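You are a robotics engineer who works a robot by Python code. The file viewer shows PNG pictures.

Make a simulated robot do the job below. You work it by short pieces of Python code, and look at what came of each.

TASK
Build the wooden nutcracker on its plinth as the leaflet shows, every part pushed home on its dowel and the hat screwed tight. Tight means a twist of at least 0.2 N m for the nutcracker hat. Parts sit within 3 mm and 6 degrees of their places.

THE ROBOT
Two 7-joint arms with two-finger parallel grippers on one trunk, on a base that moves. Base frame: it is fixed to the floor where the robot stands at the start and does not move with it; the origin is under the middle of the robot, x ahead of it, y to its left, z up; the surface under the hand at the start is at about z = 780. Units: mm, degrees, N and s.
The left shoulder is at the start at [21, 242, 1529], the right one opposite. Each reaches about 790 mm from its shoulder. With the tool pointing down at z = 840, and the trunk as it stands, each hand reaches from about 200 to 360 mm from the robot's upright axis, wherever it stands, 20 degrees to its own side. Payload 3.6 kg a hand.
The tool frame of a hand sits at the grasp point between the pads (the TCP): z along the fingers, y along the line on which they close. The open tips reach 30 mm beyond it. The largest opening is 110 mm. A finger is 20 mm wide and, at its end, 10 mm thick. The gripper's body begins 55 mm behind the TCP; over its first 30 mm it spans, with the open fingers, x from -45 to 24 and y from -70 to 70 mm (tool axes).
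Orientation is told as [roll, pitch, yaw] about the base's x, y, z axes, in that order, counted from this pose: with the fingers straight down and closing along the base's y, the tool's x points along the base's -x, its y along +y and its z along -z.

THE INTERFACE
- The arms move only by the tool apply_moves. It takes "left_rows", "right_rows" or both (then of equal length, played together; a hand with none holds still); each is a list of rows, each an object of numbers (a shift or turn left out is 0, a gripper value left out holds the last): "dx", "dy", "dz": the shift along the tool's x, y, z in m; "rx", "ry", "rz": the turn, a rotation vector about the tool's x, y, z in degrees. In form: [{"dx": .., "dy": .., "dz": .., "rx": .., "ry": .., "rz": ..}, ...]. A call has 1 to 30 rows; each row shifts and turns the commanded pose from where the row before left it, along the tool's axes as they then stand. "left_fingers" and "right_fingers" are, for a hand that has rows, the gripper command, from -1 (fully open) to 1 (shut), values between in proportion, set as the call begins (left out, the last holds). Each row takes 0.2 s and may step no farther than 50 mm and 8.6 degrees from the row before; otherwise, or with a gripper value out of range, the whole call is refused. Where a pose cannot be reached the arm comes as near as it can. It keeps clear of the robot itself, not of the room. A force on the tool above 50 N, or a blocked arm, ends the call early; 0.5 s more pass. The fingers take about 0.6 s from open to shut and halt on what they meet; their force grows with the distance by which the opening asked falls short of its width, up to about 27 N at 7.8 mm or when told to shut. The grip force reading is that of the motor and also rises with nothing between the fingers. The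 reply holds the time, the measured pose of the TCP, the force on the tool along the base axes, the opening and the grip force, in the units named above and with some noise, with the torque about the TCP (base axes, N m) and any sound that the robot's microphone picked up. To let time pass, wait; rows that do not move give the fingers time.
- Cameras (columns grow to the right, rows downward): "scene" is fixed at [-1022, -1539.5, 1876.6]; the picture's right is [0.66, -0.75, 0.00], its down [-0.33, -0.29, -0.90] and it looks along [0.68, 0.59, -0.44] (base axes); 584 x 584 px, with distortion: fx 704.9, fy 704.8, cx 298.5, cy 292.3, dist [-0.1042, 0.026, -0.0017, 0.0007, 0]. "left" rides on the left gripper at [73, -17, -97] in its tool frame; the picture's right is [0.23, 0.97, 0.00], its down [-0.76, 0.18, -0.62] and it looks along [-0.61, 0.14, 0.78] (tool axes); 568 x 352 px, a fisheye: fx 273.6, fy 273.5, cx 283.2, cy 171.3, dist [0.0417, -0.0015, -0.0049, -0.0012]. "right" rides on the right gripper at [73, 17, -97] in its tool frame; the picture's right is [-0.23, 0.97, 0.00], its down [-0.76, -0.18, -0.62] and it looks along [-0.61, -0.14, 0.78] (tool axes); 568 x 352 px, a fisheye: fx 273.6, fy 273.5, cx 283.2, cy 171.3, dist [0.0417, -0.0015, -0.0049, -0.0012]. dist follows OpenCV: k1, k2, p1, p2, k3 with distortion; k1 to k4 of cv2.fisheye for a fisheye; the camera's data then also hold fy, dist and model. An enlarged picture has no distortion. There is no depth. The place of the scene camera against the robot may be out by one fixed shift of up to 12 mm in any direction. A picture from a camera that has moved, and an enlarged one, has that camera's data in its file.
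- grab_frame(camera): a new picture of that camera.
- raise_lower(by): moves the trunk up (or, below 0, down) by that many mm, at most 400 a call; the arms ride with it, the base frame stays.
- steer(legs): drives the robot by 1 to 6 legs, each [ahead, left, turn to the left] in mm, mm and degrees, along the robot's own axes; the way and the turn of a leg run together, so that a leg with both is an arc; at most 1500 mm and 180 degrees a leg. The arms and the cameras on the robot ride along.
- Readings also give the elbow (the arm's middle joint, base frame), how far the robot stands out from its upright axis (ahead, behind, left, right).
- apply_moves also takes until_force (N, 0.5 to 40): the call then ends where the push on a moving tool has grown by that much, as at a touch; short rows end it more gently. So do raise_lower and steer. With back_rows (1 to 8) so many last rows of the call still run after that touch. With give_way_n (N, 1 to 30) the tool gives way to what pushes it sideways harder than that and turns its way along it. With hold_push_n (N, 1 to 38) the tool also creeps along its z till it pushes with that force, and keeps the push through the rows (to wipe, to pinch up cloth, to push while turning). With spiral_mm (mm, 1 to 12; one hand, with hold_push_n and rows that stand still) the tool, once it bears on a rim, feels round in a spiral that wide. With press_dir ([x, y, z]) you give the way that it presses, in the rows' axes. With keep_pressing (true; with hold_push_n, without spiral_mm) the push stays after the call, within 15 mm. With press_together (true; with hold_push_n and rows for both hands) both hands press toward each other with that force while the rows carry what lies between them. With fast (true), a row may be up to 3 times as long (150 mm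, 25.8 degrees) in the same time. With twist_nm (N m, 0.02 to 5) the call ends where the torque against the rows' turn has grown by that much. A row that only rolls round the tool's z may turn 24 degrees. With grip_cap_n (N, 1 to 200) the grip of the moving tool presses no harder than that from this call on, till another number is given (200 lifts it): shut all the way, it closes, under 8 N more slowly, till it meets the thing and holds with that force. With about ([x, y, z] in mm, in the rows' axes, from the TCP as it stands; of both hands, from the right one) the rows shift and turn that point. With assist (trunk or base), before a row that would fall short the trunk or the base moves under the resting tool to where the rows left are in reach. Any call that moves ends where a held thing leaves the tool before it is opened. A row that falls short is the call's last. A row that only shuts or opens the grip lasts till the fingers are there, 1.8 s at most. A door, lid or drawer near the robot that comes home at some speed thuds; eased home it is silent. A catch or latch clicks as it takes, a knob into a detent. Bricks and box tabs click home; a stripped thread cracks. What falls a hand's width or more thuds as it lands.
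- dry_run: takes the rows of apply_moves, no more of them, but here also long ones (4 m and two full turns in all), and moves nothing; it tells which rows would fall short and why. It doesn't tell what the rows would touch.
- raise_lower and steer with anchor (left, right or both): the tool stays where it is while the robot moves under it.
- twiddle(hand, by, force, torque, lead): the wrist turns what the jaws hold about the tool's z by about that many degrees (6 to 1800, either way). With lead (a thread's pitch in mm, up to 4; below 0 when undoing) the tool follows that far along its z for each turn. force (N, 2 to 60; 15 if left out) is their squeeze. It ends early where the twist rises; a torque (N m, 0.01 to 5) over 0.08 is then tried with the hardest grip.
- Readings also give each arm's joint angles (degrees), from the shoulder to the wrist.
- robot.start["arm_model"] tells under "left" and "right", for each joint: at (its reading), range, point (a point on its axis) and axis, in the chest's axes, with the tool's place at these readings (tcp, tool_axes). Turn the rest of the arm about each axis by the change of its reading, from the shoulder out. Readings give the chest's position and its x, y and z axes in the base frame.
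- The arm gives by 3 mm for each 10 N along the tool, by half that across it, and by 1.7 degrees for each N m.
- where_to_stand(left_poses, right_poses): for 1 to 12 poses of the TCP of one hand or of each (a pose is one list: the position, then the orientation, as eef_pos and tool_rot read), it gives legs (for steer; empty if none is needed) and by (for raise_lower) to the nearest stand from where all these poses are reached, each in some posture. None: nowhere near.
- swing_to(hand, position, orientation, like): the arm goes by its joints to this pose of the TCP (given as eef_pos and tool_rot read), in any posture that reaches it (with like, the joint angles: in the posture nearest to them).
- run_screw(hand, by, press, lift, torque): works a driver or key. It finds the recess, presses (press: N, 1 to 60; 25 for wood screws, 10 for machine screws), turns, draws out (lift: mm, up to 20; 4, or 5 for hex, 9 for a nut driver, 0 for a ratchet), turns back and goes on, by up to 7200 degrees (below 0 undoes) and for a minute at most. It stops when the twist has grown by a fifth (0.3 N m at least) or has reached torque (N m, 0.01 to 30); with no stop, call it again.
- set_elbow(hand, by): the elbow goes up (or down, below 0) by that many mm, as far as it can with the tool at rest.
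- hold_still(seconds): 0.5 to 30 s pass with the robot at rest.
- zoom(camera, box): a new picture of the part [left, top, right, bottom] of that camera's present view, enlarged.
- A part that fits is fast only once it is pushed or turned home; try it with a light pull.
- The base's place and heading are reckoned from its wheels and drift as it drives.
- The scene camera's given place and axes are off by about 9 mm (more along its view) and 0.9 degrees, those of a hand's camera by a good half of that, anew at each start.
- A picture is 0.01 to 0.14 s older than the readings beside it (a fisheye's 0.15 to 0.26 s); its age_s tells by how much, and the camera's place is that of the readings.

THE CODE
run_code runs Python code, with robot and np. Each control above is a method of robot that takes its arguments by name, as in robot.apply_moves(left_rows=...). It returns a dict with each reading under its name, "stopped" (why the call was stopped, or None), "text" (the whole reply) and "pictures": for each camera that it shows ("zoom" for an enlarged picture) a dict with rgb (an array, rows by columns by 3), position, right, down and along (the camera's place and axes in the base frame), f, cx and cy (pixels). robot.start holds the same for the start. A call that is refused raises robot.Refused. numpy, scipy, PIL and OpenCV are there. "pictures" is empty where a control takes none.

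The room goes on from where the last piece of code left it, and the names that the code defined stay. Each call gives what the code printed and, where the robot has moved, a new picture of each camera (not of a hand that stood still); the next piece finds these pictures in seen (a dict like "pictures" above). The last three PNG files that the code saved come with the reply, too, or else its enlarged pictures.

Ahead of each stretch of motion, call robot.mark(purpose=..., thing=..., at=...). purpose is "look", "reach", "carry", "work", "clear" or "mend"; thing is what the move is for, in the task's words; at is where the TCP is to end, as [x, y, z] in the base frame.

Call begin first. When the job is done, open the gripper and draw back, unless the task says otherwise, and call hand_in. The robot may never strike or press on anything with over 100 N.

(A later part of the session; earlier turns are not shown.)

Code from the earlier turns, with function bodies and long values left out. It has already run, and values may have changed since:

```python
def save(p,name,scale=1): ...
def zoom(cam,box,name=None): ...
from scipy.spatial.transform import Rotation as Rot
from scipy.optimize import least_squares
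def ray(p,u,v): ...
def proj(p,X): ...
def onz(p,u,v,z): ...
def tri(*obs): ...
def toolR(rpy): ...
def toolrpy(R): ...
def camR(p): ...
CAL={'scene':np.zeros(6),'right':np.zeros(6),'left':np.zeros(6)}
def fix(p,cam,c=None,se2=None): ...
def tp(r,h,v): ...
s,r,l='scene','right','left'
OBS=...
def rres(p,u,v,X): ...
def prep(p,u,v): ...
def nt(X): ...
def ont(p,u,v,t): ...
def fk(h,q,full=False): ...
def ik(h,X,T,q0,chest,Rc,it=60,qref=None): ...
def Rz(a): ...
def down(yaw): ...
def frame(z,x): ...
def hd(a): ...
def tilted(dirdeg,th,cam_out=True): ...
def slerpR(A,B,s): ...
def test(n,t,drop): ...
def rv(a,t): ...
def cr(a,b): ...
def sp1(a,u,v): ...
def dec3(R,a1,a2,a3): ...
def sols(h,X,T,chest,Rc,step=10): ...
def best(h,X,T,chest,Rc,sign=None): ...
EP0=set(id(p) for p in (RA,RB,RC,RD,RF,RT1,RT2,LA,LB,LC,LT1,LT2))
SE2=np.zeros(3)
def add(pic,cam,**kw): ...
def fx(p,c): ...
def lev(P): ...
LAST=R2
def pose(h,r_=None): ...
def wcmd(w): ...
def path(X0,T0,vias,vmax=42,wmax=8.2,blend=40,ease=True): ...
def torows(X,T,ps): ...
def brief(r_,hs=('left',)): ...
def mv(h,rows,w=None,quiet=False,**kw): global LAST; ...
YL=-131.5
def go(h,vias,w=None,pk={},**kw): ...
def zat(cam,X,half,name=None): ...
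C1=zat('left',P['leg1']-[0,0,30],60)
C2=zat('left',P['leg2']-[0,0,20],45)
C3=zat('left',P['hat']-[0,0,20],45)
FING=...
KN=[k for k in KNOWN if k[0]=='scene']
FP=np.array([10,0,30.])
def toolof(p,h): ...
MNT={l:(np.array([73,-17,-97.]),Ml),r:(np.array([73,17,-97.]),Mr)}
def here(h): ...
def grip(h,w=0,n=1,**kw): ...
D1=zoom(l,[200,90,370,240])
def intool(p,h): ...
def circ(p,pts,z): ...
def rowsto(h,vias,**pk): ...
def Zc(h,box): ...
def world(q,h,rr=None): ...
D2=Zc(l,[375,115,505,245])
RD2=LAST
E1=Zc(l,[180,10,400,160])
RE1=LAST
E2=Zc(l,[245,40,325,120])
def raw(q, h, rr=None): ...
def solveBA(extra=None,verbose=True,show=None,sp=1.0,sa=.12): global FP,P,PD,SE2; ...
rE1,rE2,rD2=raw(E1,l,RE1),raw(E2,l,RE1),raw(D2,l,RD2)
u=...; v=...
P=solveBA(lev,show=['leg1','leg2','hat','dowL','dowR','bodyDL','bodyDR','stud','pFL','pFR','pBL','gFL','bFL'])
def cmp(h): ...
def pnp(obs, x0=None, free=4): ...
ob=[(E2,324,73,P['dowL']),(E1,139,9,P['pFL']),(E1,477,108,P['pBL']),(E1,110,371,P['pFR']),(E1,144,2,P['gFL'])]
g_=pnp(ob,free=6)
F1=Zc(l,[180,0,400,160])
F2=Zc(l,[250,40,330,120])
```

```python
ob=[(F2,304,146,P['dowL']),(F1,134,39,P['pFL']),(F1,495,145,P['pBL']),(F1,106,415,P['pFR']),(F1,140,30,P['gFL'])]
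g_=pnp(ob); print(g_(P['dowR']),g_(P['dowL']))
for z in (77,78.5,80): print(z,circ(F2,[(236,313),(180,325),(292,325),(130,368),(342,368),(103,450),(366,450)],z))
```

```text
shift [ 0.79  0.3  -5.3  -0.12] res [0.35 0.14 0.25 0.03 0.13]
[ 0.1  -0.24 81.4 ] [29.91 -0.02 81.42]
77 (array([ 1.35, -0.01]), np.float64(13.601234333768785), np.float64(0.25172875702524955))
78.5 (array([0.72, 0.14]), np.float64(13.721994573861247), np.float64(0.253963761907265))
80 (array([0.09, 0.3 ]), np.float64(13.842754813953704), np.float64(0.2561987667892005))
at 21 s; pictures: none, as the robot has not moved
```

```python
robot.mark(purpose='work',thing='first leg',at=[425,-515,876])
mv(l,[dict(dx=-.0005,dy=-.0003,dz=.002)]+[dict(dz=.003)]*6,until_force=6)
cmp(l)
G1=Zc(l,[180,0,400,160])
```

```text
t 22.4 stopped: stopped in row 6 (left hand): the force on the tool changed by as much as was asked; the commanded pose now lies on the row's line, as far along as the tool got
  left [424.1, -514.1, 881.9] [0.1, -0.1, -131.6] F [-0.8, -2.7, 0.7] M [0.05, -0.01, 0.03] w 24.7 26.9 q [47.3, 8.3, -63.1, 90.1, 86.7, -127.4, 2.0] elb [397.6, -229.3, 1033.8]
  > left joints allow a turn about the tool's z of: [170.0, -170.0]
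  > heard: snap
  > stopped in row 6 (left hand): the force on the tool changed by as much as was asked; the commanded pose now lies on the row's line, as far along as the tool got
read [ 424.1 -514.1  881.9] [0.1, -0.1, -131.6] fk [ 423.51 -516.    883.81] [   0.16   -0.11 -131.5 ] cam [ 424.72 -515.64  882.83] [   0.09   -0.16 -131.65] chest [71.3, -373.4, 1259.5]
at 22 s; pictures: scene, left, 090_zoom.png
```

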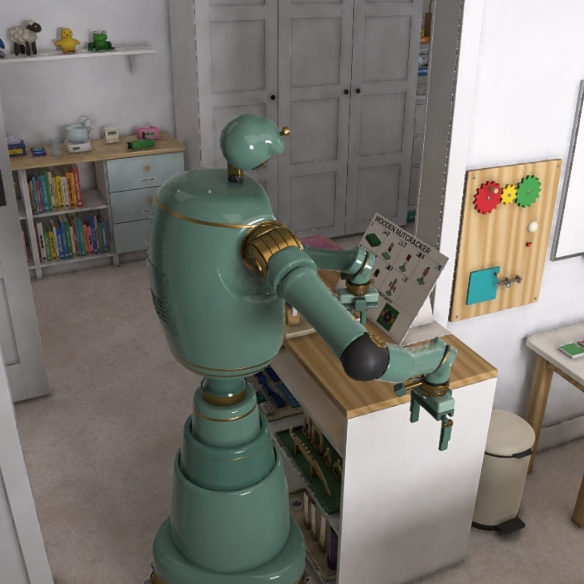

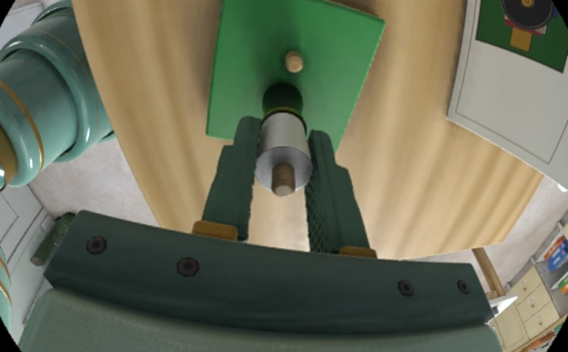

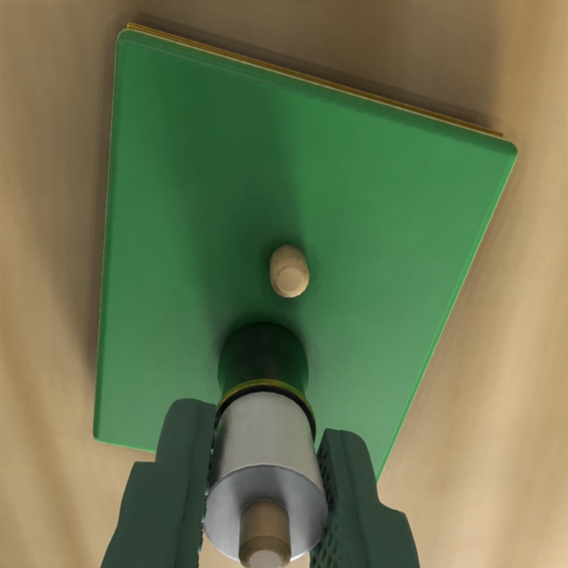

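```python
G2=Zc(l,[250,40,330,120]); G3=Zc(l,[262,75,306,119])
ob=[(G1,290,277,P['dowL']),(G1,120,33,P['pFL']),(G1,517,151,P['pBL']),(G1,94,438,P['pFR']),(G1,128,22,P['gFL'])]
g_=pnp(ob); print(g_(P['dowR']),g_(P['dowL']),g_(P['pFL']))
g_=pnp(ob,free=6); print(g_(P['dowR']),g_(P['dowL']),g_(P['pFL']))
```

```text
shift [-0.14  1.83 -0.44 -0.34] res [0.7  0.31 0.41 0.09 0.12]
[ 0.84 -0.51 63.94] [30.66 -0.22 63.96] [ 69.79 -48.91  79.03]
shift [-0.11  1.82 -0.54 -0.38 -0.03  0.26] res [0.61 0.38 0.45 0.05 0.13]
[ 0.9  -0.45 63.96] [30.72 -0.15 64.08] [ 69.83 -48.86  79.13]
at 22 s; pictures: 092_zoom.png, 093_zoom.png
```

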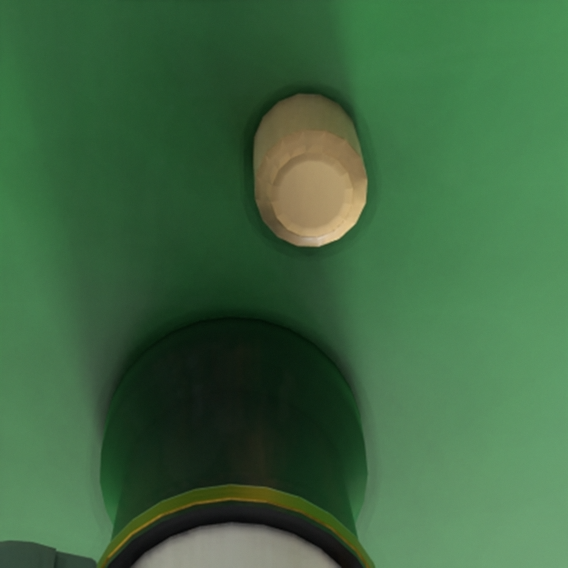

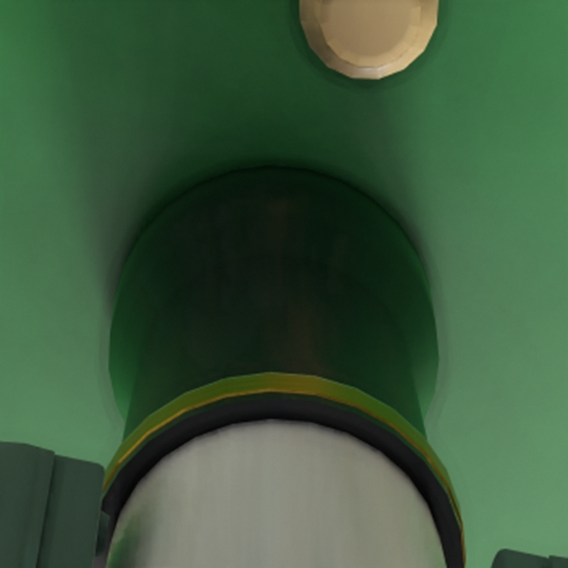

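```python
RG=LAST
for n in OBS: OBS[n]=[o for o in OBS[n] if not any(o[1] is q for q in (C1,C2,C3,D1,rE1,rE2))]
rG1,rG2=raw(G1,l,RG),raw(G2,l,RG)
def still(h=l,t=.5,quiet=False):
    global LAST
    LAST=robot.hold_still(seconds=t)
    if not quiet: brief(LAST,(h,) if isinstance(h,str) else h)
    return LAST
z0=pose(l)[0][2]
mv(l,[dict(dz=.002)]*4,until_force=15)
X,T=pose(l)
mv(l,[dict(dz=-(z0+2.5-X[2])/1000-0.003*max(0,LAST['left_ft_force'][2])/10)])
still()
H1=Zc(l,[180,0,400,160])
```

```text
t 23.8 stopped: stopped in row 4 (left hand): the force on the tool changed by as much as was asked; the commanded pose now lies on the row's line, as far along as the tool got
  left [424.1, -514.1, 881.8] [0.3, -0.3, -131.7] F [-1.5, -4.5, 1.7] M [-0.07, 0.0, -0.03] w 24.6 26.8 q [47.2, 8.4, -63.1, 90.2, 86.5, -127.0, 1.7] elb [395.7, -228.3, 1033.7]
  > left joints allow a turn about the tool's z of: [170.0, -170.0]
  > stopped in row 4 (left hand): the force on the tool changed by as much as was asked; the commanded pose now lies on the row's line, as far along as the tool got
t 24.4 stopped: None
  left [425.8, -513.2, 884.7] [-0.1, -0.1, -131.3] F [-2.0, -0.5, -4.7] M [-0.05, 0.03, -0.01] w 24.6 26.8 q [47.6, 8.6, -63.2, 90.2, 87.4, -127.7, 2.5] elb [398.0, -226.0, 1037.3]
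  > left joints allow a turn about the tool's z of: [170.0, -170.0]
t 24.9 stopped: None
  left [426.0, -513.7, 884.7] [0.0, -0.1, -131.3] F [0.5, 0.1, -5.5] M [-0.04, 0.04, 0.01] w 24.6 27.0 q [47.6, 8.5, -63.2, 90.2, 87.3, -127.7, 2.4] elb [398.0, -226.0, 1037.3]
at 25 s; pictures: scene, 097_zoom.png
```

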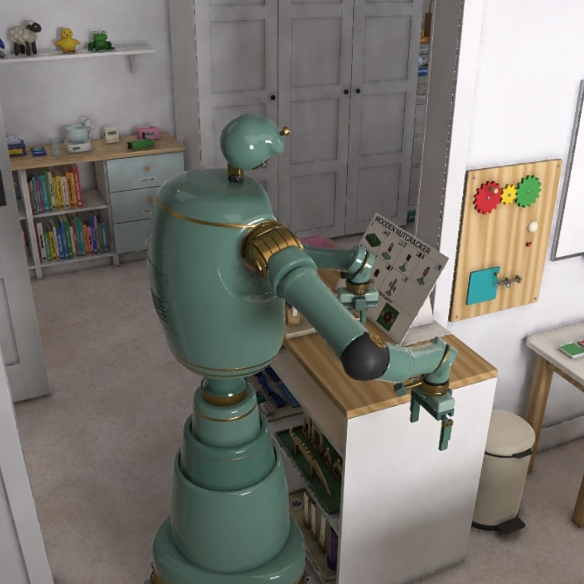

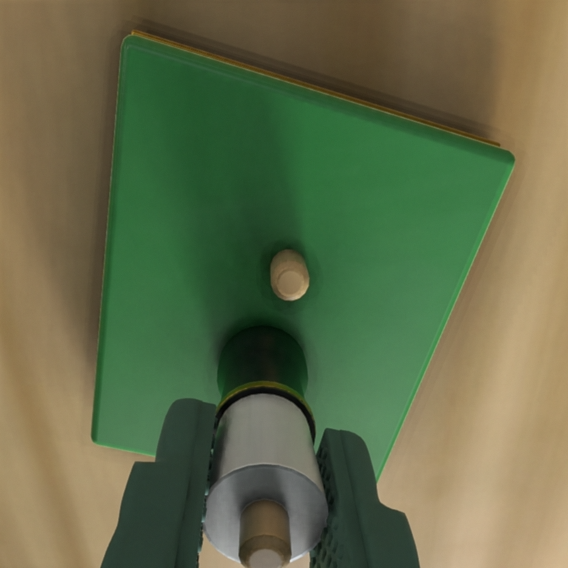

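```python
add(rG2,l,dowL=(311,196)); add(rG1,l,pFL=(120,33),pBL=(517,151),pFR=(94,438),gFL=(128,22))
P=solveBA(lev,show=['leg1','leg2','hat','dowL','dowR','bodyDL','bodyDR','stud','pFL','pFR','pBL','gFL','bFL'])
mv(l,[dict(dz=.003)])
robot.mark(purpose='clear',thing='first leg',at=[425,-514,960])
grip(l,50)
X,T=pose(l); Q=P['leg2']
robot.mark(purpose='reach',thing='second leg',at=[float(Q[0]),float(Q[1]),861])
go(l,[([X[0],X[1],965],down(YL),35),([Q[0],Q[1],950],down(YL),35),([Q[0],Q[1],861],down(YL))],pk=dict(vmax=45))
still()
D4=Zc(l,[200,60,370,240]); RD4=LAST
```

```text
{'scene': array([ 10.41,  14.69, -10.07,  -0.67,   0.1 ,  -0.6 ]), 'right': array([ 0.69,  1.63, 11.24,  0.41, -0.05,  0.07]), 'left': array([-0.17, -3.44,  4.18,  0.24,  0.23, -0.02])} [ 0.46 -0.43 -0.39] [ 9.65  0.44 30.01]
sd [0.38 0.55 0.61 0.19 0.13 0.08 0.34 0.52 0.68 0.17 0.12 0.07 1.51 1.64 0.15 0.08 0.19 0.47]
  pose [ 135. -863. 1209.] [-0.17 -0.22  0.35  0.08 -0.1   0.1 ]
  pose [ 288. -425. 1210.] [-0.04 -0.66  0.49 -0.04  0.1  -0.12]
  pose [ 291.  321. 1211.] [-0.61  0.35  0.14 -0.05 -0.01  0.17]
  pose [ 437. -181. 1212.] [ 1.03 -0.69  0.13  0.07 -0.02 -0.04]
  pose [ 460. -448.  979.] [ 0.73  1.22 -0.45 -0.04  0.08 -0.07]
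dowL [ 444.52 -492.58  818.65] [0.3 0.4 0.3 0.5 0.2]
dowR [ 424.6  -514.8   818.73] [0.3 0.2 0.2 0.5]
pFL [ 433.75 -430.99  803.53] [0.3 0.6 0.3 0.8 0. ]
pFR [ 362.63 -511.79  803.35] [0.7 0.4 1.2 1.3 0.3]
pBR [ 436.31 -576.37  803.73] [0.5 1.  0.2 2.1]
pBL [ 506.98 -495.74  803.41] [0.5 0.7 0.4 0.3 0.2]
gFL [ 433.65 -428.1   783.18] [0.2 0.4 0.7 0.1]
leg1 [593.1  -41.52 872.28] [0.4 0.5 0.5 0.2]
leg2 [ 658.22 -114.02  872.3 ] [0.1 0.4 0.2]
hat [ 584.99 -103.55  842.74] [0.2 0.9 0.6 0.8]
bodyDL [ 582.66 -229.15  870.6 ] [0.1 1.1 0.4]
trayFL [519.52  66.46 792.95] [2.7 2.  0.2]
bodyDR [ 575.98 -260.43  870.54] [0.  0.2]
bFL [ 567.34 -211.45  783.19] [0.2 0.5 1.1]
stud [ 497.62 -305.5   838.91] [0. 0.]
[1.1  0.32 1.41 0.16 0.07 0.04 0.07 0.11 0.15 0.04 0.08 0.11 0.09 0.24 0.16 0.66]
t 25.4 stopped: None
  left [425.4, -515.9, 882.9] [0.1, 0.2, -131.4] F [-0.6, -1.3, -2.2] M [0.08, -0.03, -0.03] w 24.6 27.6 q [47.6, 8.4, -63.3, 90.1, 87.1, -127.6, 2.4] elb [393.5, -229.4, 1037.8]
  > left joints allow a turn about the tool's z of: [170.0, -170.0]
t 26.2 stopped: None
  left [426.1, -514.2, 882.7] [0.1, 0.2, -131.3] F [0.5, 0.2, -1.4] M [-0.01, 0.03, 0.01] w 49.7 0.0 q [47.5, 8.4, -63.3, 90.0, 87.0, -127.5, 2.3] elb [393.5, -227.3, 1034.6]
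  > left joints allow a turn about the tool's z of: [170.0, -170.0]
t 29.9 stopped: None
  left [657.6, -111.2, 861.0] [0.1, 0.1, -131.4] F [0.2, 0.2, -0.7] M [-0.01, -0.02, 0.02] w 49.7 0.2 q [31.1, 45.6, -19.7, 73.5, 84.4, -110.3, -70.7] elb [388.3, -8.6, 1069.6]
  > left joints allow a turn about the tool's z of: [100.0, -330.0]
t 30.4 stopped: None
  left [657.4, -111.5, 860.9] [0.1, 0.2, -131.4] F [0.0, -0.4, 0.4] M [0.02, 0.01, 0.01] w 49.7 0.1 q [31.1, 45.6, -19.7, 73.6, 84.3, -110.2, -70.6] elb [388.3, -8.6, 1069.6]
at 30 s; pictures: scene, left, 104_zoom.png
```

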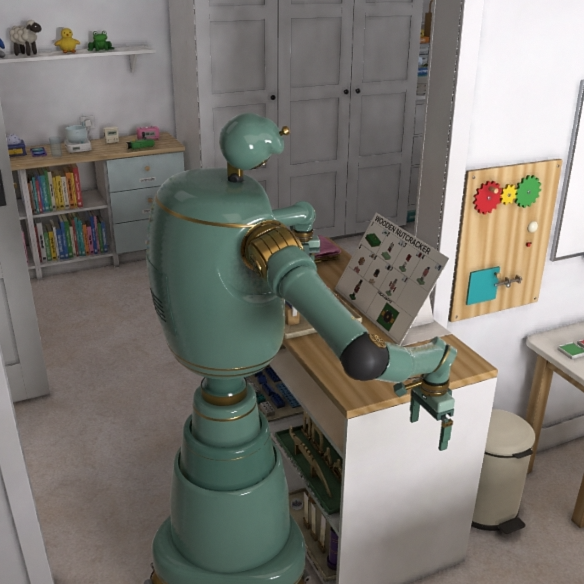

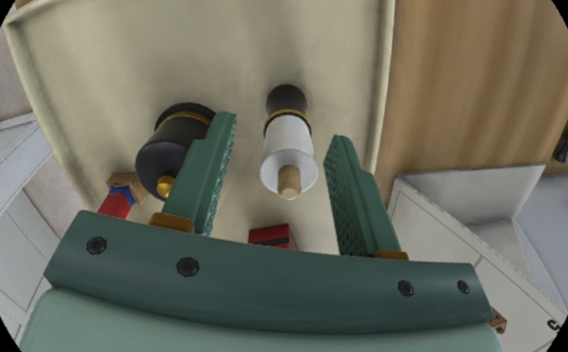

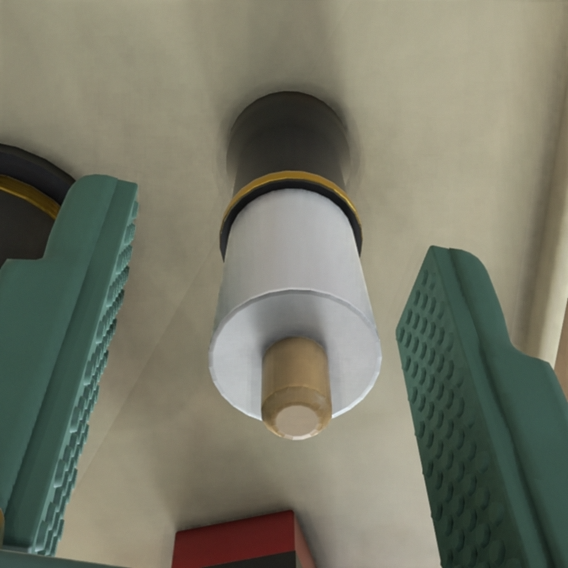

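```python
def circR(p,pts,R_,z0):
    so=least_squares(lambda x:[np.linalg.norm(onz(p,u,v,x[2])[:2]-x[:2])-R_ for u,v in pts],[0,0,z0]); return so.x,np.abs(so.fun).max()
c,_=circR(D4,[(209,360),(381,362),(296,289),(240,305),(352,308),(232,403),(356,403)],13,3); print(c,_,onz(D4,297,420,c[2]-13))
D5=Zc(l,[95,90,235,230])
c=circ(D4,[(209,360),(381,362),(296,289),(240,305),(352,308),(232,403),(356,403)],2.5)[0]; print(c)
mv(l,[dict(dy=float(c[1])/1000)],w=36,quiet=True)
grip(l,0); still(quiet=True)
D6=Zc(l,[200,60,370,240]); RD6=LAST
```

```text
[-0.68  3.1   3.69] 0.24510566817079393 [-0.73  3.21 -9.31]
[0.24 2.85]
t 31.7 stopped: None
  left [659.9, -114.6, 862.6] [0.0, 0.2, -131.3] F [-0.4, 0.6, 1.8] M [-0.02, -0.02, 0.02] w 24.8 26.8 q [32.0, 45.1, -20.1, 72.7, 84.0, -110.4, -70.8] elb [391.1, -13.5, 1069.1]
  > left joints allow a turn about the tool's z of: [100.0, -320.0]
at 32 s; pictures: scene, left, 106_zoom.png, 110_zoom.png
```

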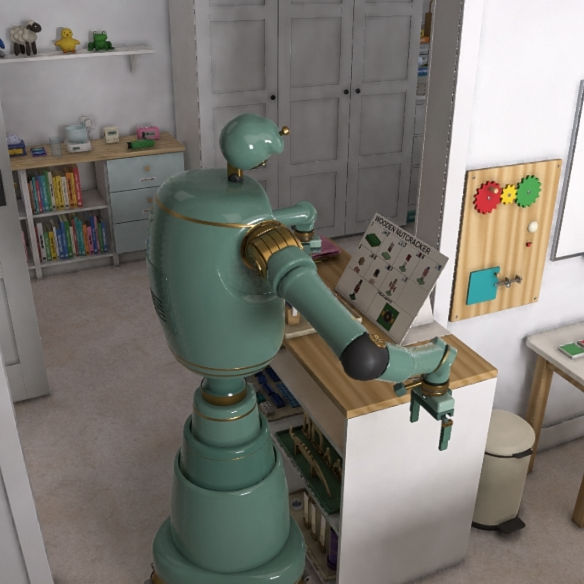

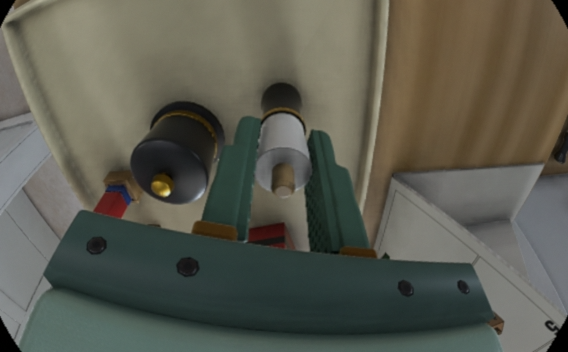

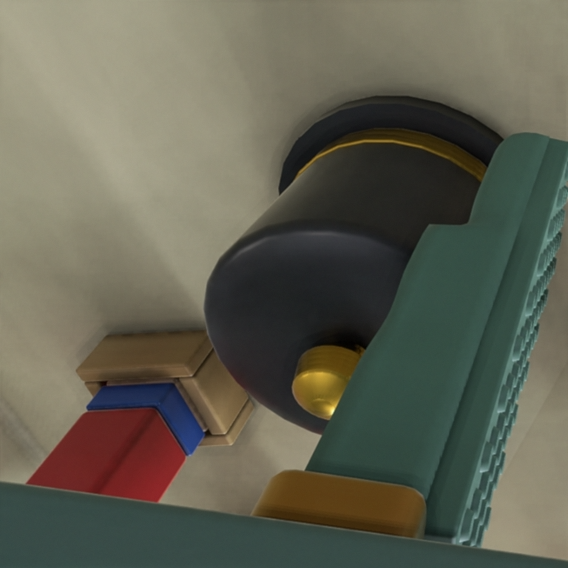

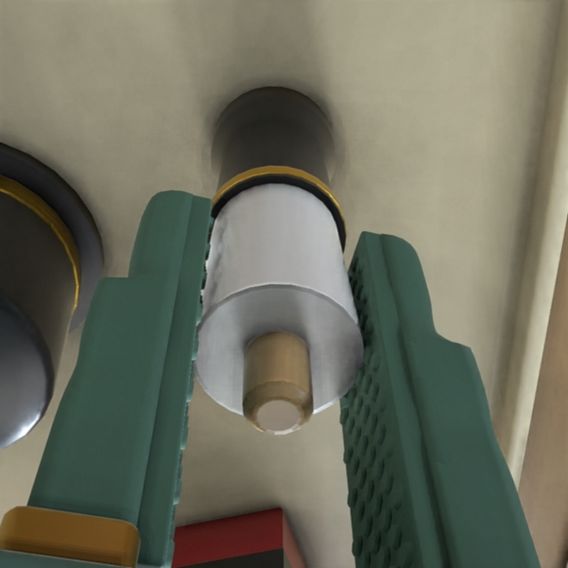

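```python
print(circR(D6,[(196,355),(363,355),(279,283),(225,299),(335,302),(220,404),(340,400)],13,3),circ(D6,[(274,86),(240,96),(310,98),(216,127),(333,128),(211,155)],78.5),onz(D6,279,415,-10))
G1=intool(rG1,l);G2=intool(rG2,l)
XG,TG=pose(l,RG)
PM={k:XG+TG@onz(G1,*uv,79.0) for k,uv in dict(pFL=(120,33),pBL=(517,151),pFR=(94,438)).items()}
PM['dowL']=XG+TG@onz(G2,311,196,63.7); print(PM)
X,T=pose(l); Q=P['dowL']+hd(48.5)*6
robot.mark(purpose='carry',thing='second leg',at=[444.5,-492.5,882])
go(l,[([X[0],X[1],985],down(YL),45),(np.r_[Q[:2]+hd(48.5)[:2]*12,985],down(YL),50),([Q[0],Q[1],906],down(YL))],pk=dict(vmax=45))
still()
I1=Zc(l,[180,0,400,160]); RI1=LAST; I2=Zc(l,[235,150,335,250])
```

```text
(array([-0.61,  0.6 ,  3.94]), np.float64(0.5101458974765052)) (array([-0.48, -0.31]), np.float64(13.978938072700494), np.float64(0.3221523053975446)) [  0.23   0.41 -10.  ]
{'pFL': array([ 433.47, -429.93,  802.69]), 'pBL': array([ 506.32, -494.74,  802.86]), 'pFR': array([ 362.56, -510.01,  802.88]), 'dowL': array([ 444.33, -491.22,  818.15])}
t 35.8 stopped: None
  left [447.0, -487.0, 907.6] [-0.2, -0.3, -131.8] F [0.5, -0.6, -0.6] M [-0.03, -0.01, 0.01] w 24.8 26.9 q [49.8, 13.7, -61.4, 94.9, 94.1, -131.2, 3.6] elb [411.2, -206.5, 1046.7]
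  > left joints allow a turn about the tool's z of: [170.0, -170.0]
t 36.3 stopped: None
  left [447.1, -486.9, 907.5] [-0.2, -0.3, -131.8] F [-0.1, 0.2, 0.4] M [0.03, -0.01, -0.01] w 24.8 26.8 q [49.8, 13.7, -61.4, 94.9, 94.1, -131.2, 3.6] elb [411.2, -206.5, 1046.7]
at 36 s; pictures: scene, left, 115_zoom.png, 116_zoom.png
```

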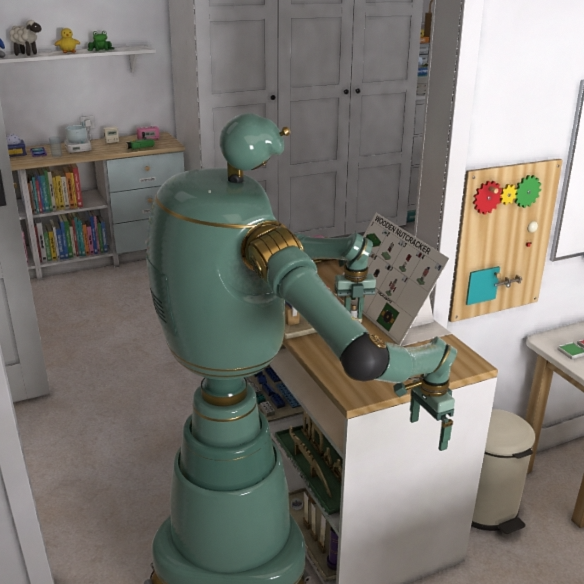

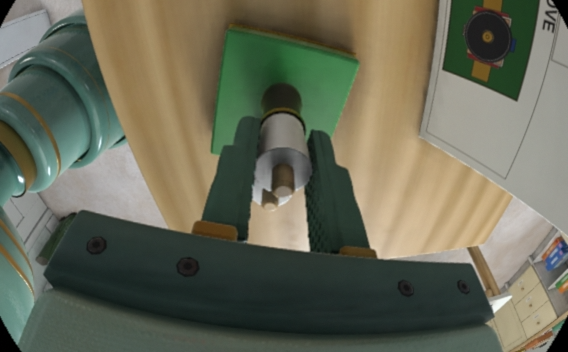

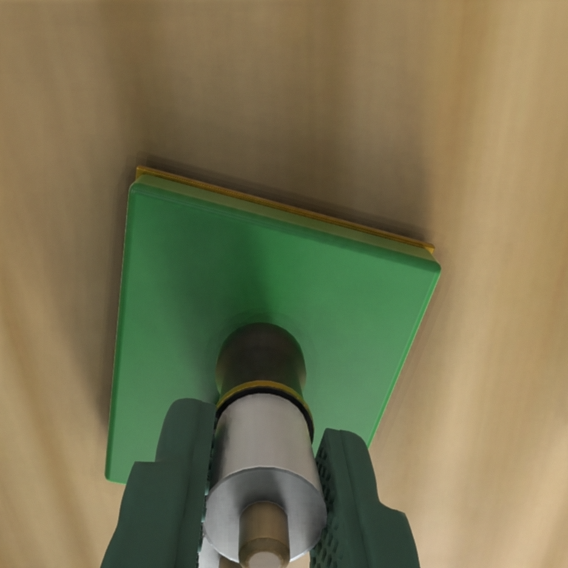

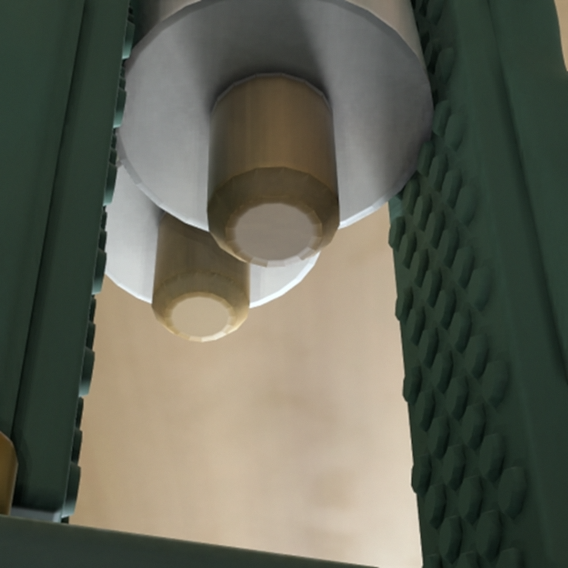

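```python
PM['dowR']=PM['dowL']+P['dowR']-P['dowL']; PM['legR']=PM['dowR']+[0,0,802.8+89.2-818.2]
ob=[(I1,130,190,PM['pFL']),(I1,441,268,PM['pBL']),(I1,106,479,PM['pFR']),(I2,199,316,PM['legR'])]
g_=pnp(ob); print(g_(PM['dowL']),g_(PM['dowR']),g_(PM['pFL']))
g_=pnp(ob[:3]); print(g_(PM['dowL']),g_(PM['dowR']),g_(PM['pFL']),g_(PM['legR']),onz(I2,199,316,g_(PM['legR'])[2]))
I3=Zc(l,[260,72,304,116])
```

```text
shift [-0.    0.17  0.93 -0.16] res [0.57 0.28 0.58 0.26]
[-4.52  1.03 88.44] [-34.36   0.92  88.52] [ 34.15 -47.76 103.86]
shift [-0.08  0.15  0.61 -0.18] res [0.58 0.42 0.42]
[-4.59  0.96 88.76] [-34.43   0.83  88.85] [ 34.09 -47.82 104.19] [-34.82   0.58  15.05] [-35.29   0.95  15.05]
at 36 s; pictures: 118_zoom.png
```

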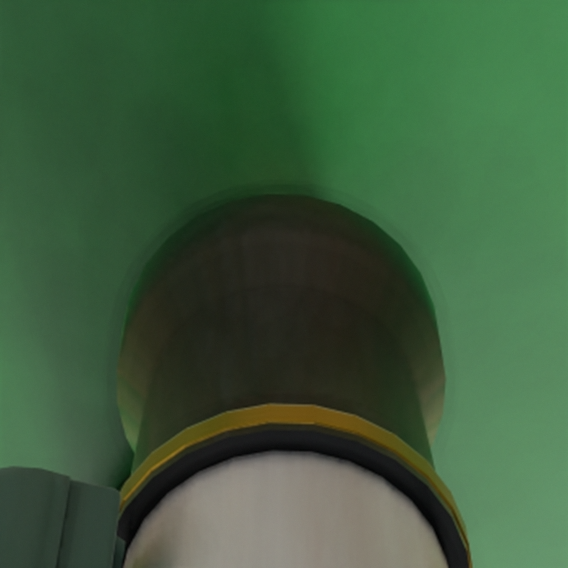

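```python
print([circ(I3,[(283,193),(220,205),(345,205),(160,253),(405,255),(119,355),(443,355)],z) for z in (78.5,80)])
robot.mark(purpose='work',thing='second leg',at=[444.5,-491.5,882])
mv(l,[dict(dx=-.003,dy=.0009,dz=.003),dict(dx=-.0013,dy=.0004,dz=.003),dict(dz=.002)]+[dict(dz=.003)]*8,until_force=12)
cmp(l)
J1=Zc(l,[180,0,400,160]); RJ1=LAST; J2=Zc(l,[235,150,335,250])
```

```text
[(array([-0.19, -0.52]), np.float64(13.663899670199063), np.float64(0.3404669411342578)), (array([-0.84, -0.37]), np.float64(13.784403929730637), np.float64(0.3434695771039351))]
t 38.2 stopped: stopped in row 7 (left hand): the force on the tool changed by as much as was asked; the commanded pose now lies on the row's line, as far along as the tool got
  left [445.6, -491.7, 896.4] [-0.1, -0.4, -131.8] F [-0.5, -0.6, 1.2] M [-0.01, -0.08, 0.03] w 24.8 27.3 q [47.9, 12.5, -60.5, 93.5, 90.9, -130.2, 1.6] elb [406.7, -206.4, 1039.6]
  > left joints allow a turn about the tool's z of: [170.0, -170.0]
  > stopped in row 7 (left hand): the force on the tool changed by as much as was asked; the commanded pose now lies on the row's line, as far along as the tool got
read [ 445.6 -491.7  896.4] [-0.1, -0.4, -131.8] fk [ 445.63 -491.32  897.44] [   0.05   -0.37 -131.75] cam [ 444.56 -491.92  896.88] [   0.06   -0.29 -131.89] chest [72.8, -371.8, 1258.8]
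at 38 s; pictures: scene, left, 121_zoom.png, 122_zoom.png
```

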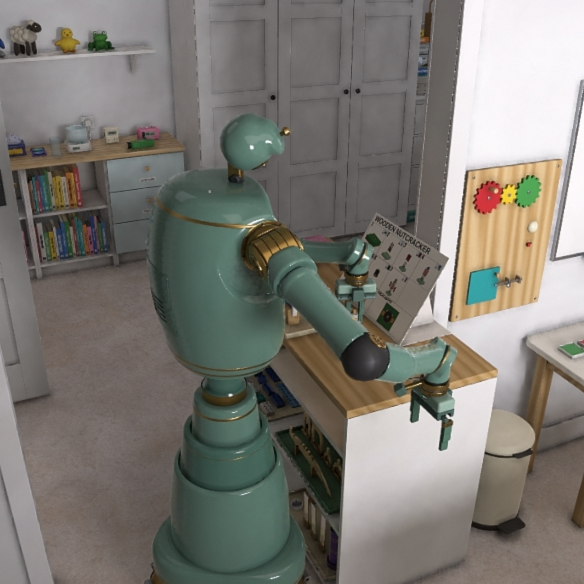

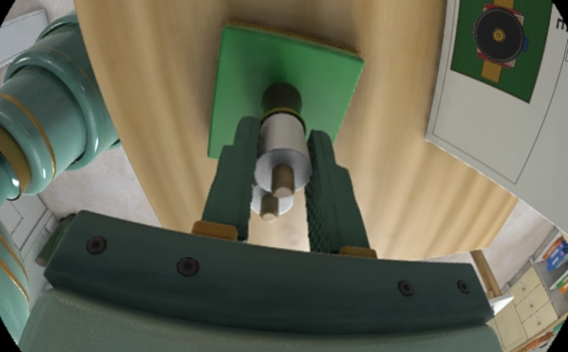

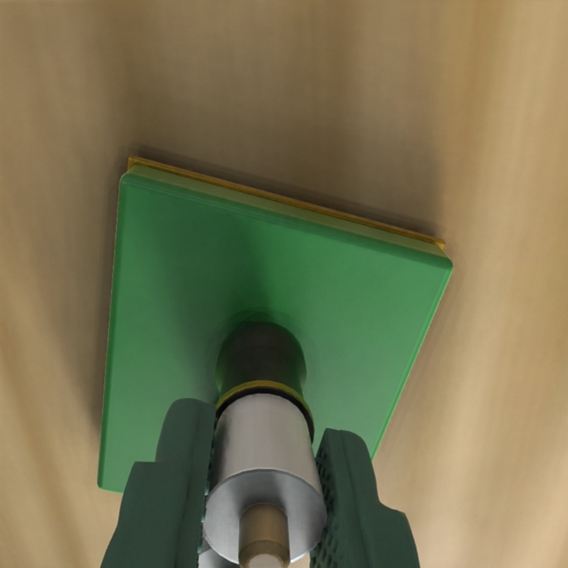

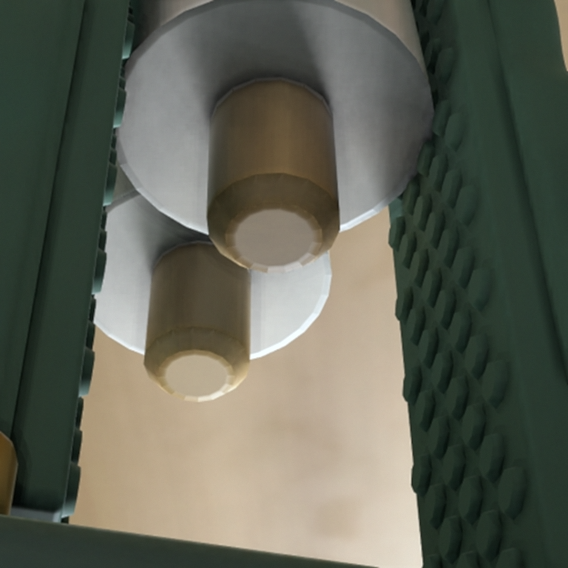

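```python
ob=[(J1,121,180,PM['pFL']),(J1,453,266,PM['pBL']),(J1,98,487,PM['pFR']),(J2,197,376,PM['legR'])]
g_=pnp(ob); print(g_(PM['dowL']),g_(PM['dowR']),g_(PM['pFL']))
g_=pnp(ob[:3]); print(g_(PM['dowL']),g_(PM['dowR']),g_(PM['pFL']),g_(PM['legR']),onz(J2,197,376,g_(PM['legR'])[2]))
J3=Zc(l,[260,72,304,116])
print(onz(J2,274,239,-10.5),onz(I2,274,232,-10))
```

```text
shift [ 0.64 -1.36  1.34 -0.33] res [0.48 0.12 0.55 0.4 ]
[-0.6   0.29 76.92] [-30.44   0.09  77.06] [ 38.23 -48.42  92.19]
shift [ 0.54 -1.35  1.02 -0.37] res [0.46 0.34 0.36]
[-0.7   0.16 77.24] [-30.54  -0.07  77.37] [ 38.17 -48.52  92.51] [-31.06  -0.19   3.58] [-31.49   0.41   3.58]
[ -0.19   0.36 -10.5 ] [  0.04   0.31 -10.  ]
at 38 s; pictures: 124_zoom.png
```

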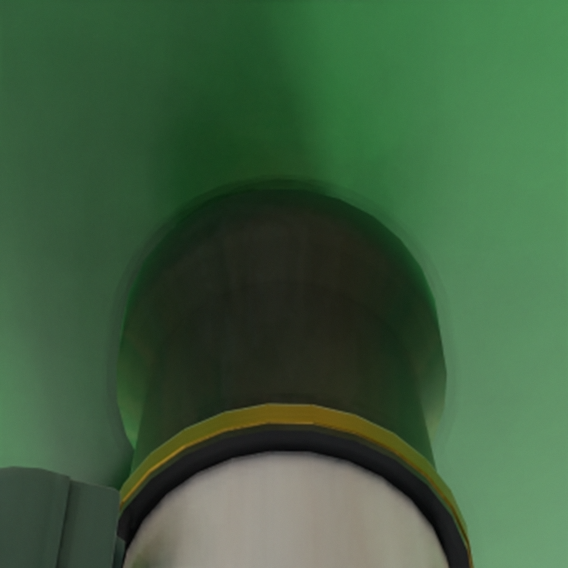

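```python
mv(l,[dict(dx=-.0007,dy=.0008)],quiet=True)
mv(l,[{}]*3,hold_push_n=15,spiral_mm=3)
J4=Zc(l,[180,0,400,160]); RJ4=LAST; J5=Zc(l,[235,150,335,250])
```

```text
t 42.0 stopped: stopped in row 3 (left hand): it sank and bears again, or is held from two sides; the commanded pose is now the measured one
  left [445.7, -492.8, 882.0] [0.2, -0.5, -132.0] F [1.3, 0.9, 2.4] M [0.08, 0.01, 0.0] w 24.8 26.7 q [46.5, 12.1, -60.6, 91.8, 87.1, -127.1, -1.9] elb [398.6, -208.3, 1033.2]
  > left joints allow a turn about the tool's z of: [170.0, -180.0]
  > the left tool went since the first touch: [-0.7, -0.4, -1.3]
  > heard: snap
  > stopped in row 3 (left hand): it sank and bears again, or is held from two sides; the commanded pose is now the measured one
at 42 s; pictures: scene, left, 127_zoom.png, 128_zoom.png
```

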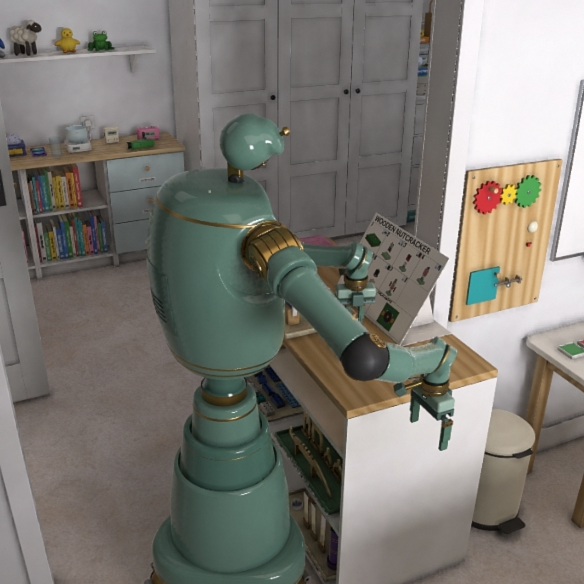

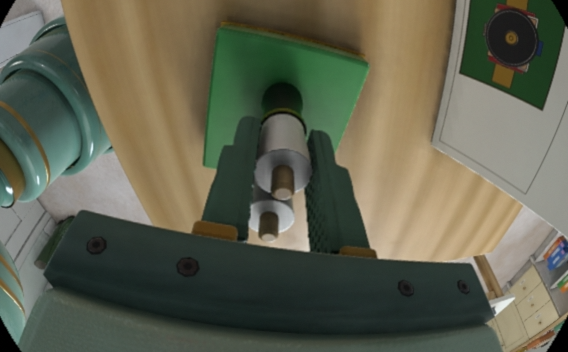

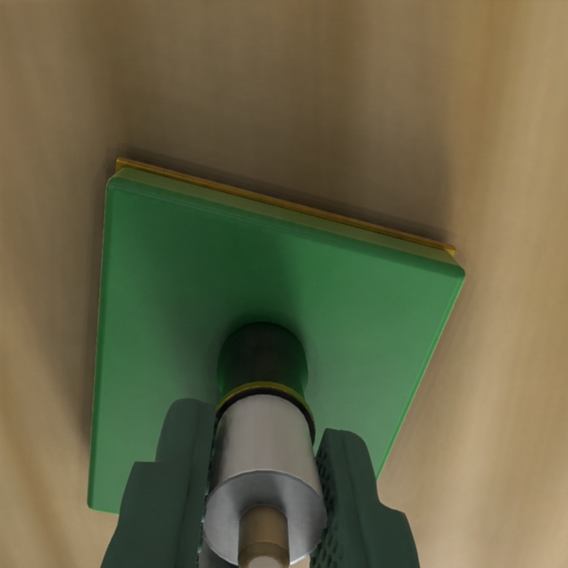

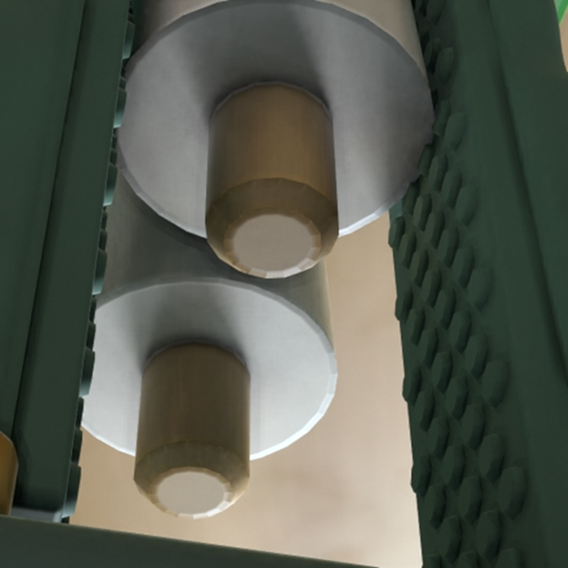

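```python
for z in (-10,-11,-12): 
    a,b=onz(J5,273,244,z),onz(J5,191,493,z); print(z,a,b,np.linalg.norm(a-b))
ob=[(J4,108,184,PM['pFL']),(J4,465,274,PM['pBL']),(J4,88,507,PM['pFR'])]
g_=pnp(ob); print(g_(PM['dowL']),g_(PM['dowR']),g_(PM['pFL']))
def pull(h=l,n=3):
    f=LAST[h+'_ft_force']; X,T=pose(h); push=max(0,-float(T[:,2]@f))
    return mv(h,[dict(dz=-.0012)]*n,until_force=float(np.clip(push+3,3,8)))
robot.mark(purpose='work',thing='second leg',at=[445.7,-492.8,883])
pull()
```

```text
-10 [ -1.15   0.51 -10.  ] [-31.28   0.36 -10.  ] 30.13014962920678
-11 [ -0.24   0.3  -11.  ] [-30.     0.15 -11.  ] 29.76083529855567
-12 [  0.67   0.08 -12.  ] [-28.72  -0.07 -12.  ] 29.391520967904572
shift [ 1.26 -1.37  0.65 -0.41] res [0.44 0.32 0.32]
[ 0.52 -0.46 63.2 ] [-29.32  -0.6   63.38] [ 39.28 -49.32  78.14]
t 43.3 stopped: stopped in row 3 (left hand): the force on the tool changed by as much as was asked; the commanded pose now lies on the row's line, as far along as the tool got
  left [446.9, -492.5, 883.7] [0.2, -0.3, -132.0] F [2.9, 2.5, -0.3] M [0.04, -0.02, -0.02] w 24.7 27.0 q [46.6, 12.3, -60.6, 92.0, 87.2, -127.2, -1.8] elb [401.2, -209.3, 1034.7]
  > left joints allow a turn about the tool's z of: [170.0, -170.0]
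  > stopped in row 3 (left hand): the force on the tool changed by as much as was asked; the commanded pose now lies on the row's line, as far along as the tool got
at 43 s; pictures: scene
```

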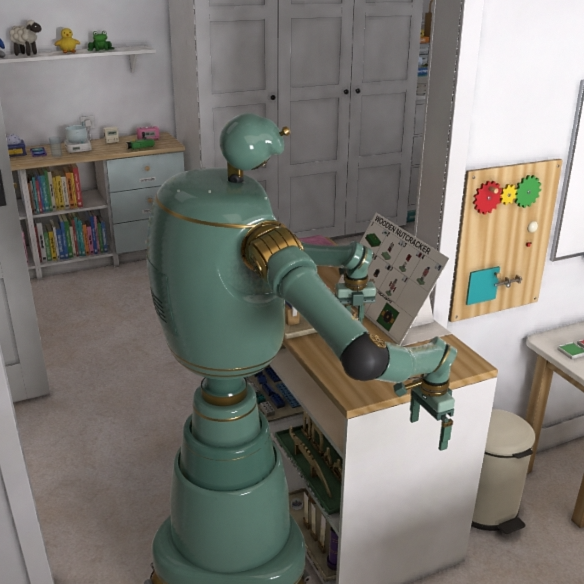

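```python
FC=np.array([435.6,-503.7,0]); PHI=-42.3
BC=np.mean([P[k] for k in ('tFR','tFL','tBR','tBL')],0); BD=(P['bodyDL']+P['bodyDR'])/2
e_=P['tFL']-P['tFR']+P['tBL']-P['tBR']; YB=np.degrees(np.arctan2(e_[1],e_[0]))-90; print(BC,BD,YB)
robot.mark(purpose='clear',thing='second leg',at=[446,-492,965])
grip(l,80,quiet=True)
X,T=pose(l)
robot.mark(purpose='reach',thing='body',at=[float(BD[0]),float(BD[1]),855])
go(l,[([X[0],X[1],965],down(YL),35),([BD[0],BD[1],950],down(YB),35),([BD[0],BD[1],855],down(YB))],pk=dict(vmax=45))
still()
K1=Zc(l,[180,60,400,250]); RK1=LAST
```

```text
[ 579.36 -244.67  858.84] [ 579.32 -244.79  870.57] -12.277857775276274
t 48.3 stopped: None
  left [581.0, -243.5, 853.3] [-0.4, 0.1, -12.3] F [-0.1, 0.3, -0.1] M [0.02, 0.03, 0.01] w 79.4 0.1 q [41.9, 49.5, -53.4, 93.2, 89.6, -101.0, 77.0] elb [408.4, -12.7, 1090.7]
  > left joints allow a turn about the tool's z of: [250.0, -90.0]
t 48.8 stopped: None
  left [580.6, -243.0, 853.0] [-0.4, 0.0, -12.4] F [0.8, 0.1, 0.5] M [0.0, -0.01, 0.02] w 79.4 0.0 q [41.7, 49.6, -53.3, 93.3, 89.5, -100.9, 77.0] elb [408.4, -12.7, 1090.7]
at 49 s; pictures: scene, left, 136_zoom.png
```

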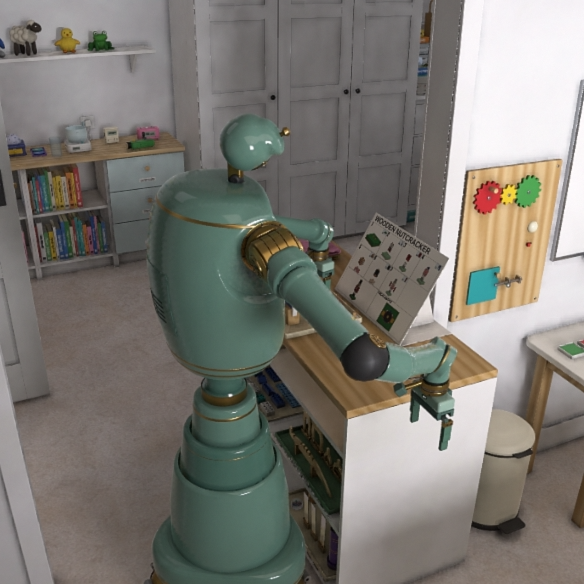

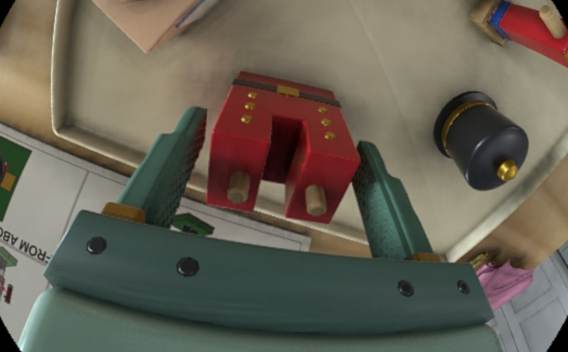

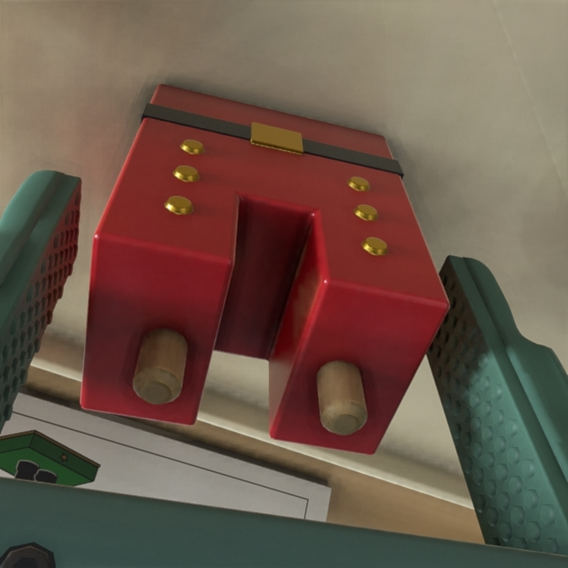

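```python
def fit6(obs,x0,free=(0,1,2,3,4,5),extra0=()):
    # model axes: x front, y lateral (as tool y), z down; obs: (pic,u,v,point or function of extras)
    x0=np.r_[x0,extra0].astype(float); idx=list(free)+list(range(6,len(x0)))
    def f(y):
        x=x0.copy(); x[idx]=y; Rm=Rot.from_rotvec(np.radians(x[3:6])).as_matrix(); out=[]
        for p,u,v,Q in obs:
            Q=np.array(Q(x[6:]) if callable(Q) else Q,float); o,d=ray(p,u,v); w=Rm@Q+x[:3]-o; out.append(w-d*(w@d))
        return np.concatenate(out)
    so=least_squares(f,x0[idx],method='lm'); x=x0.copy(); x[idx]=so.x
    print('pose',x[:6],'extra',x[6:],'res',np.linalg.norm(so.fun.reshape(-1,3),axis=1).round(1)); return x
W=29.65
def bodyobs(p,tFR,tFL,tBL,tBR,bFR,bFL,dR,dL):
    return [(p,*tFR,lambda e:[e[0],-W,0]),(p,*tFL,lambda e:[e[0],W,0]),(p,*tBL,lambda e:[-e[0],W,0]),(p,*tBR,lambda e:[-e[0],-W,0]),(p,*bFR,lambda e:[e[0],-W,e[1]]),(p,*bFL,lambda e:[e[0],W,e[1]]),(p,*dR,lambda e:[0,-e[2],-e[3]]),(p,*dL,lambda e:[0,e[2],-e[3]])]
ob=bodyobs(K1,(94,236),(449,305),(376,455),(80,409),(158,83),(386,137),(156,388),(343,420))
ob+=[(K1,233,262,lambda e:[e[0],-e[4],0]),(K1,325,280,lambda e:[e[0],e[4],0]),(K1,238,193,lambda e:[e[0],-e[4],e[5]]),(K1,317,210,lambda e:[e[0],e[4],e[5]]),(K1,195,425,lambda e:[-e[0],-e[4],0]),(K1,270,438,lambda e:[-e[0],e[4],0])]
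xb=fit6(ob,[0,0,-5,0,0,0],extra0=[19.75,76,16,12,7.5,24])
K2=Zc(l,[420,80,540,200]); K3=Zc(l,[85,0,225,100])
```

```text
pose [-0.72 -1.57 -5.16 -0.38 -0.04 -0.34] extra [19.39 74.33 15.88 11.22  7.67 24.44] res [0.2 0.3 0.2 0.3 0.2 0.1 0.1 0.2 0.1 0.1 0.1 0.2 0.2 0. ]
at 49 s; pictures: 138_zoom.png, 139_zoom.png
```

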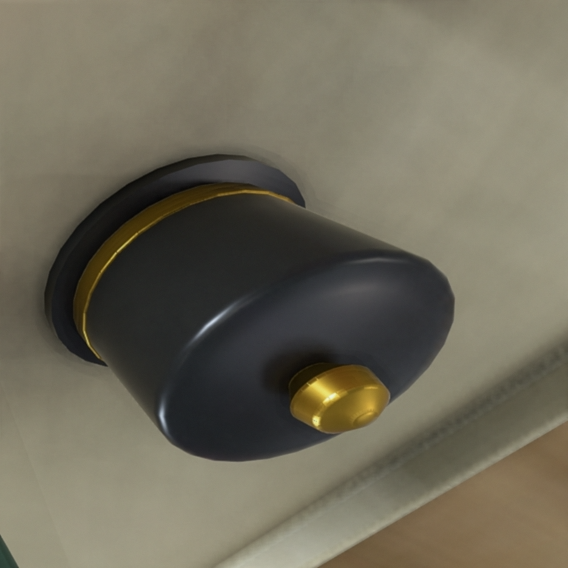

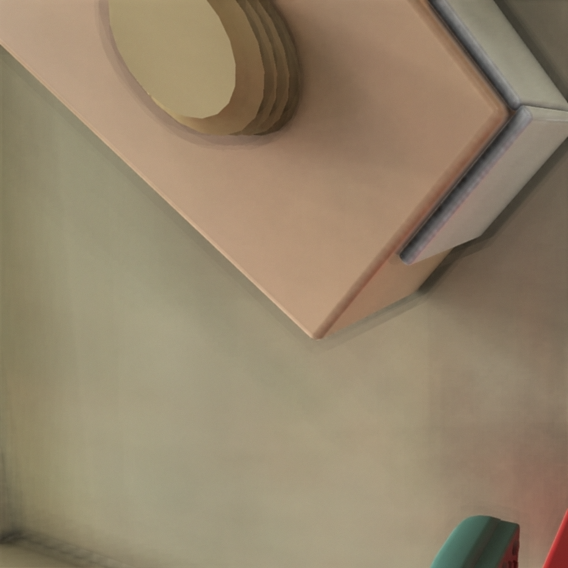

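```python
mv(l,[dict(dy=-.0014)],w=68,quiet=True)
grip(l,0); still(quiet=True)
K4=Zc(l,[180,60,400,250]); RK4=LAST
```

```text
t 51.3 stopped: None
  left [579.5, -245.6, 854.4] [-0.3, 0.1, -12.3] F [0.3, 0.4, -0.4] M [0.02, -0.02, 0.0] w 59.9 26.7 q [41.9, 49.5, -53.6, 93.7, 89.6, -101.3, 77.6] elb [412.0, -13.8, 1092.0]
  > left joints allow a turn about the tool's z of: [250.0, -90.0]
at 52 s; pictures: scene, left, 143_zoom.png
```

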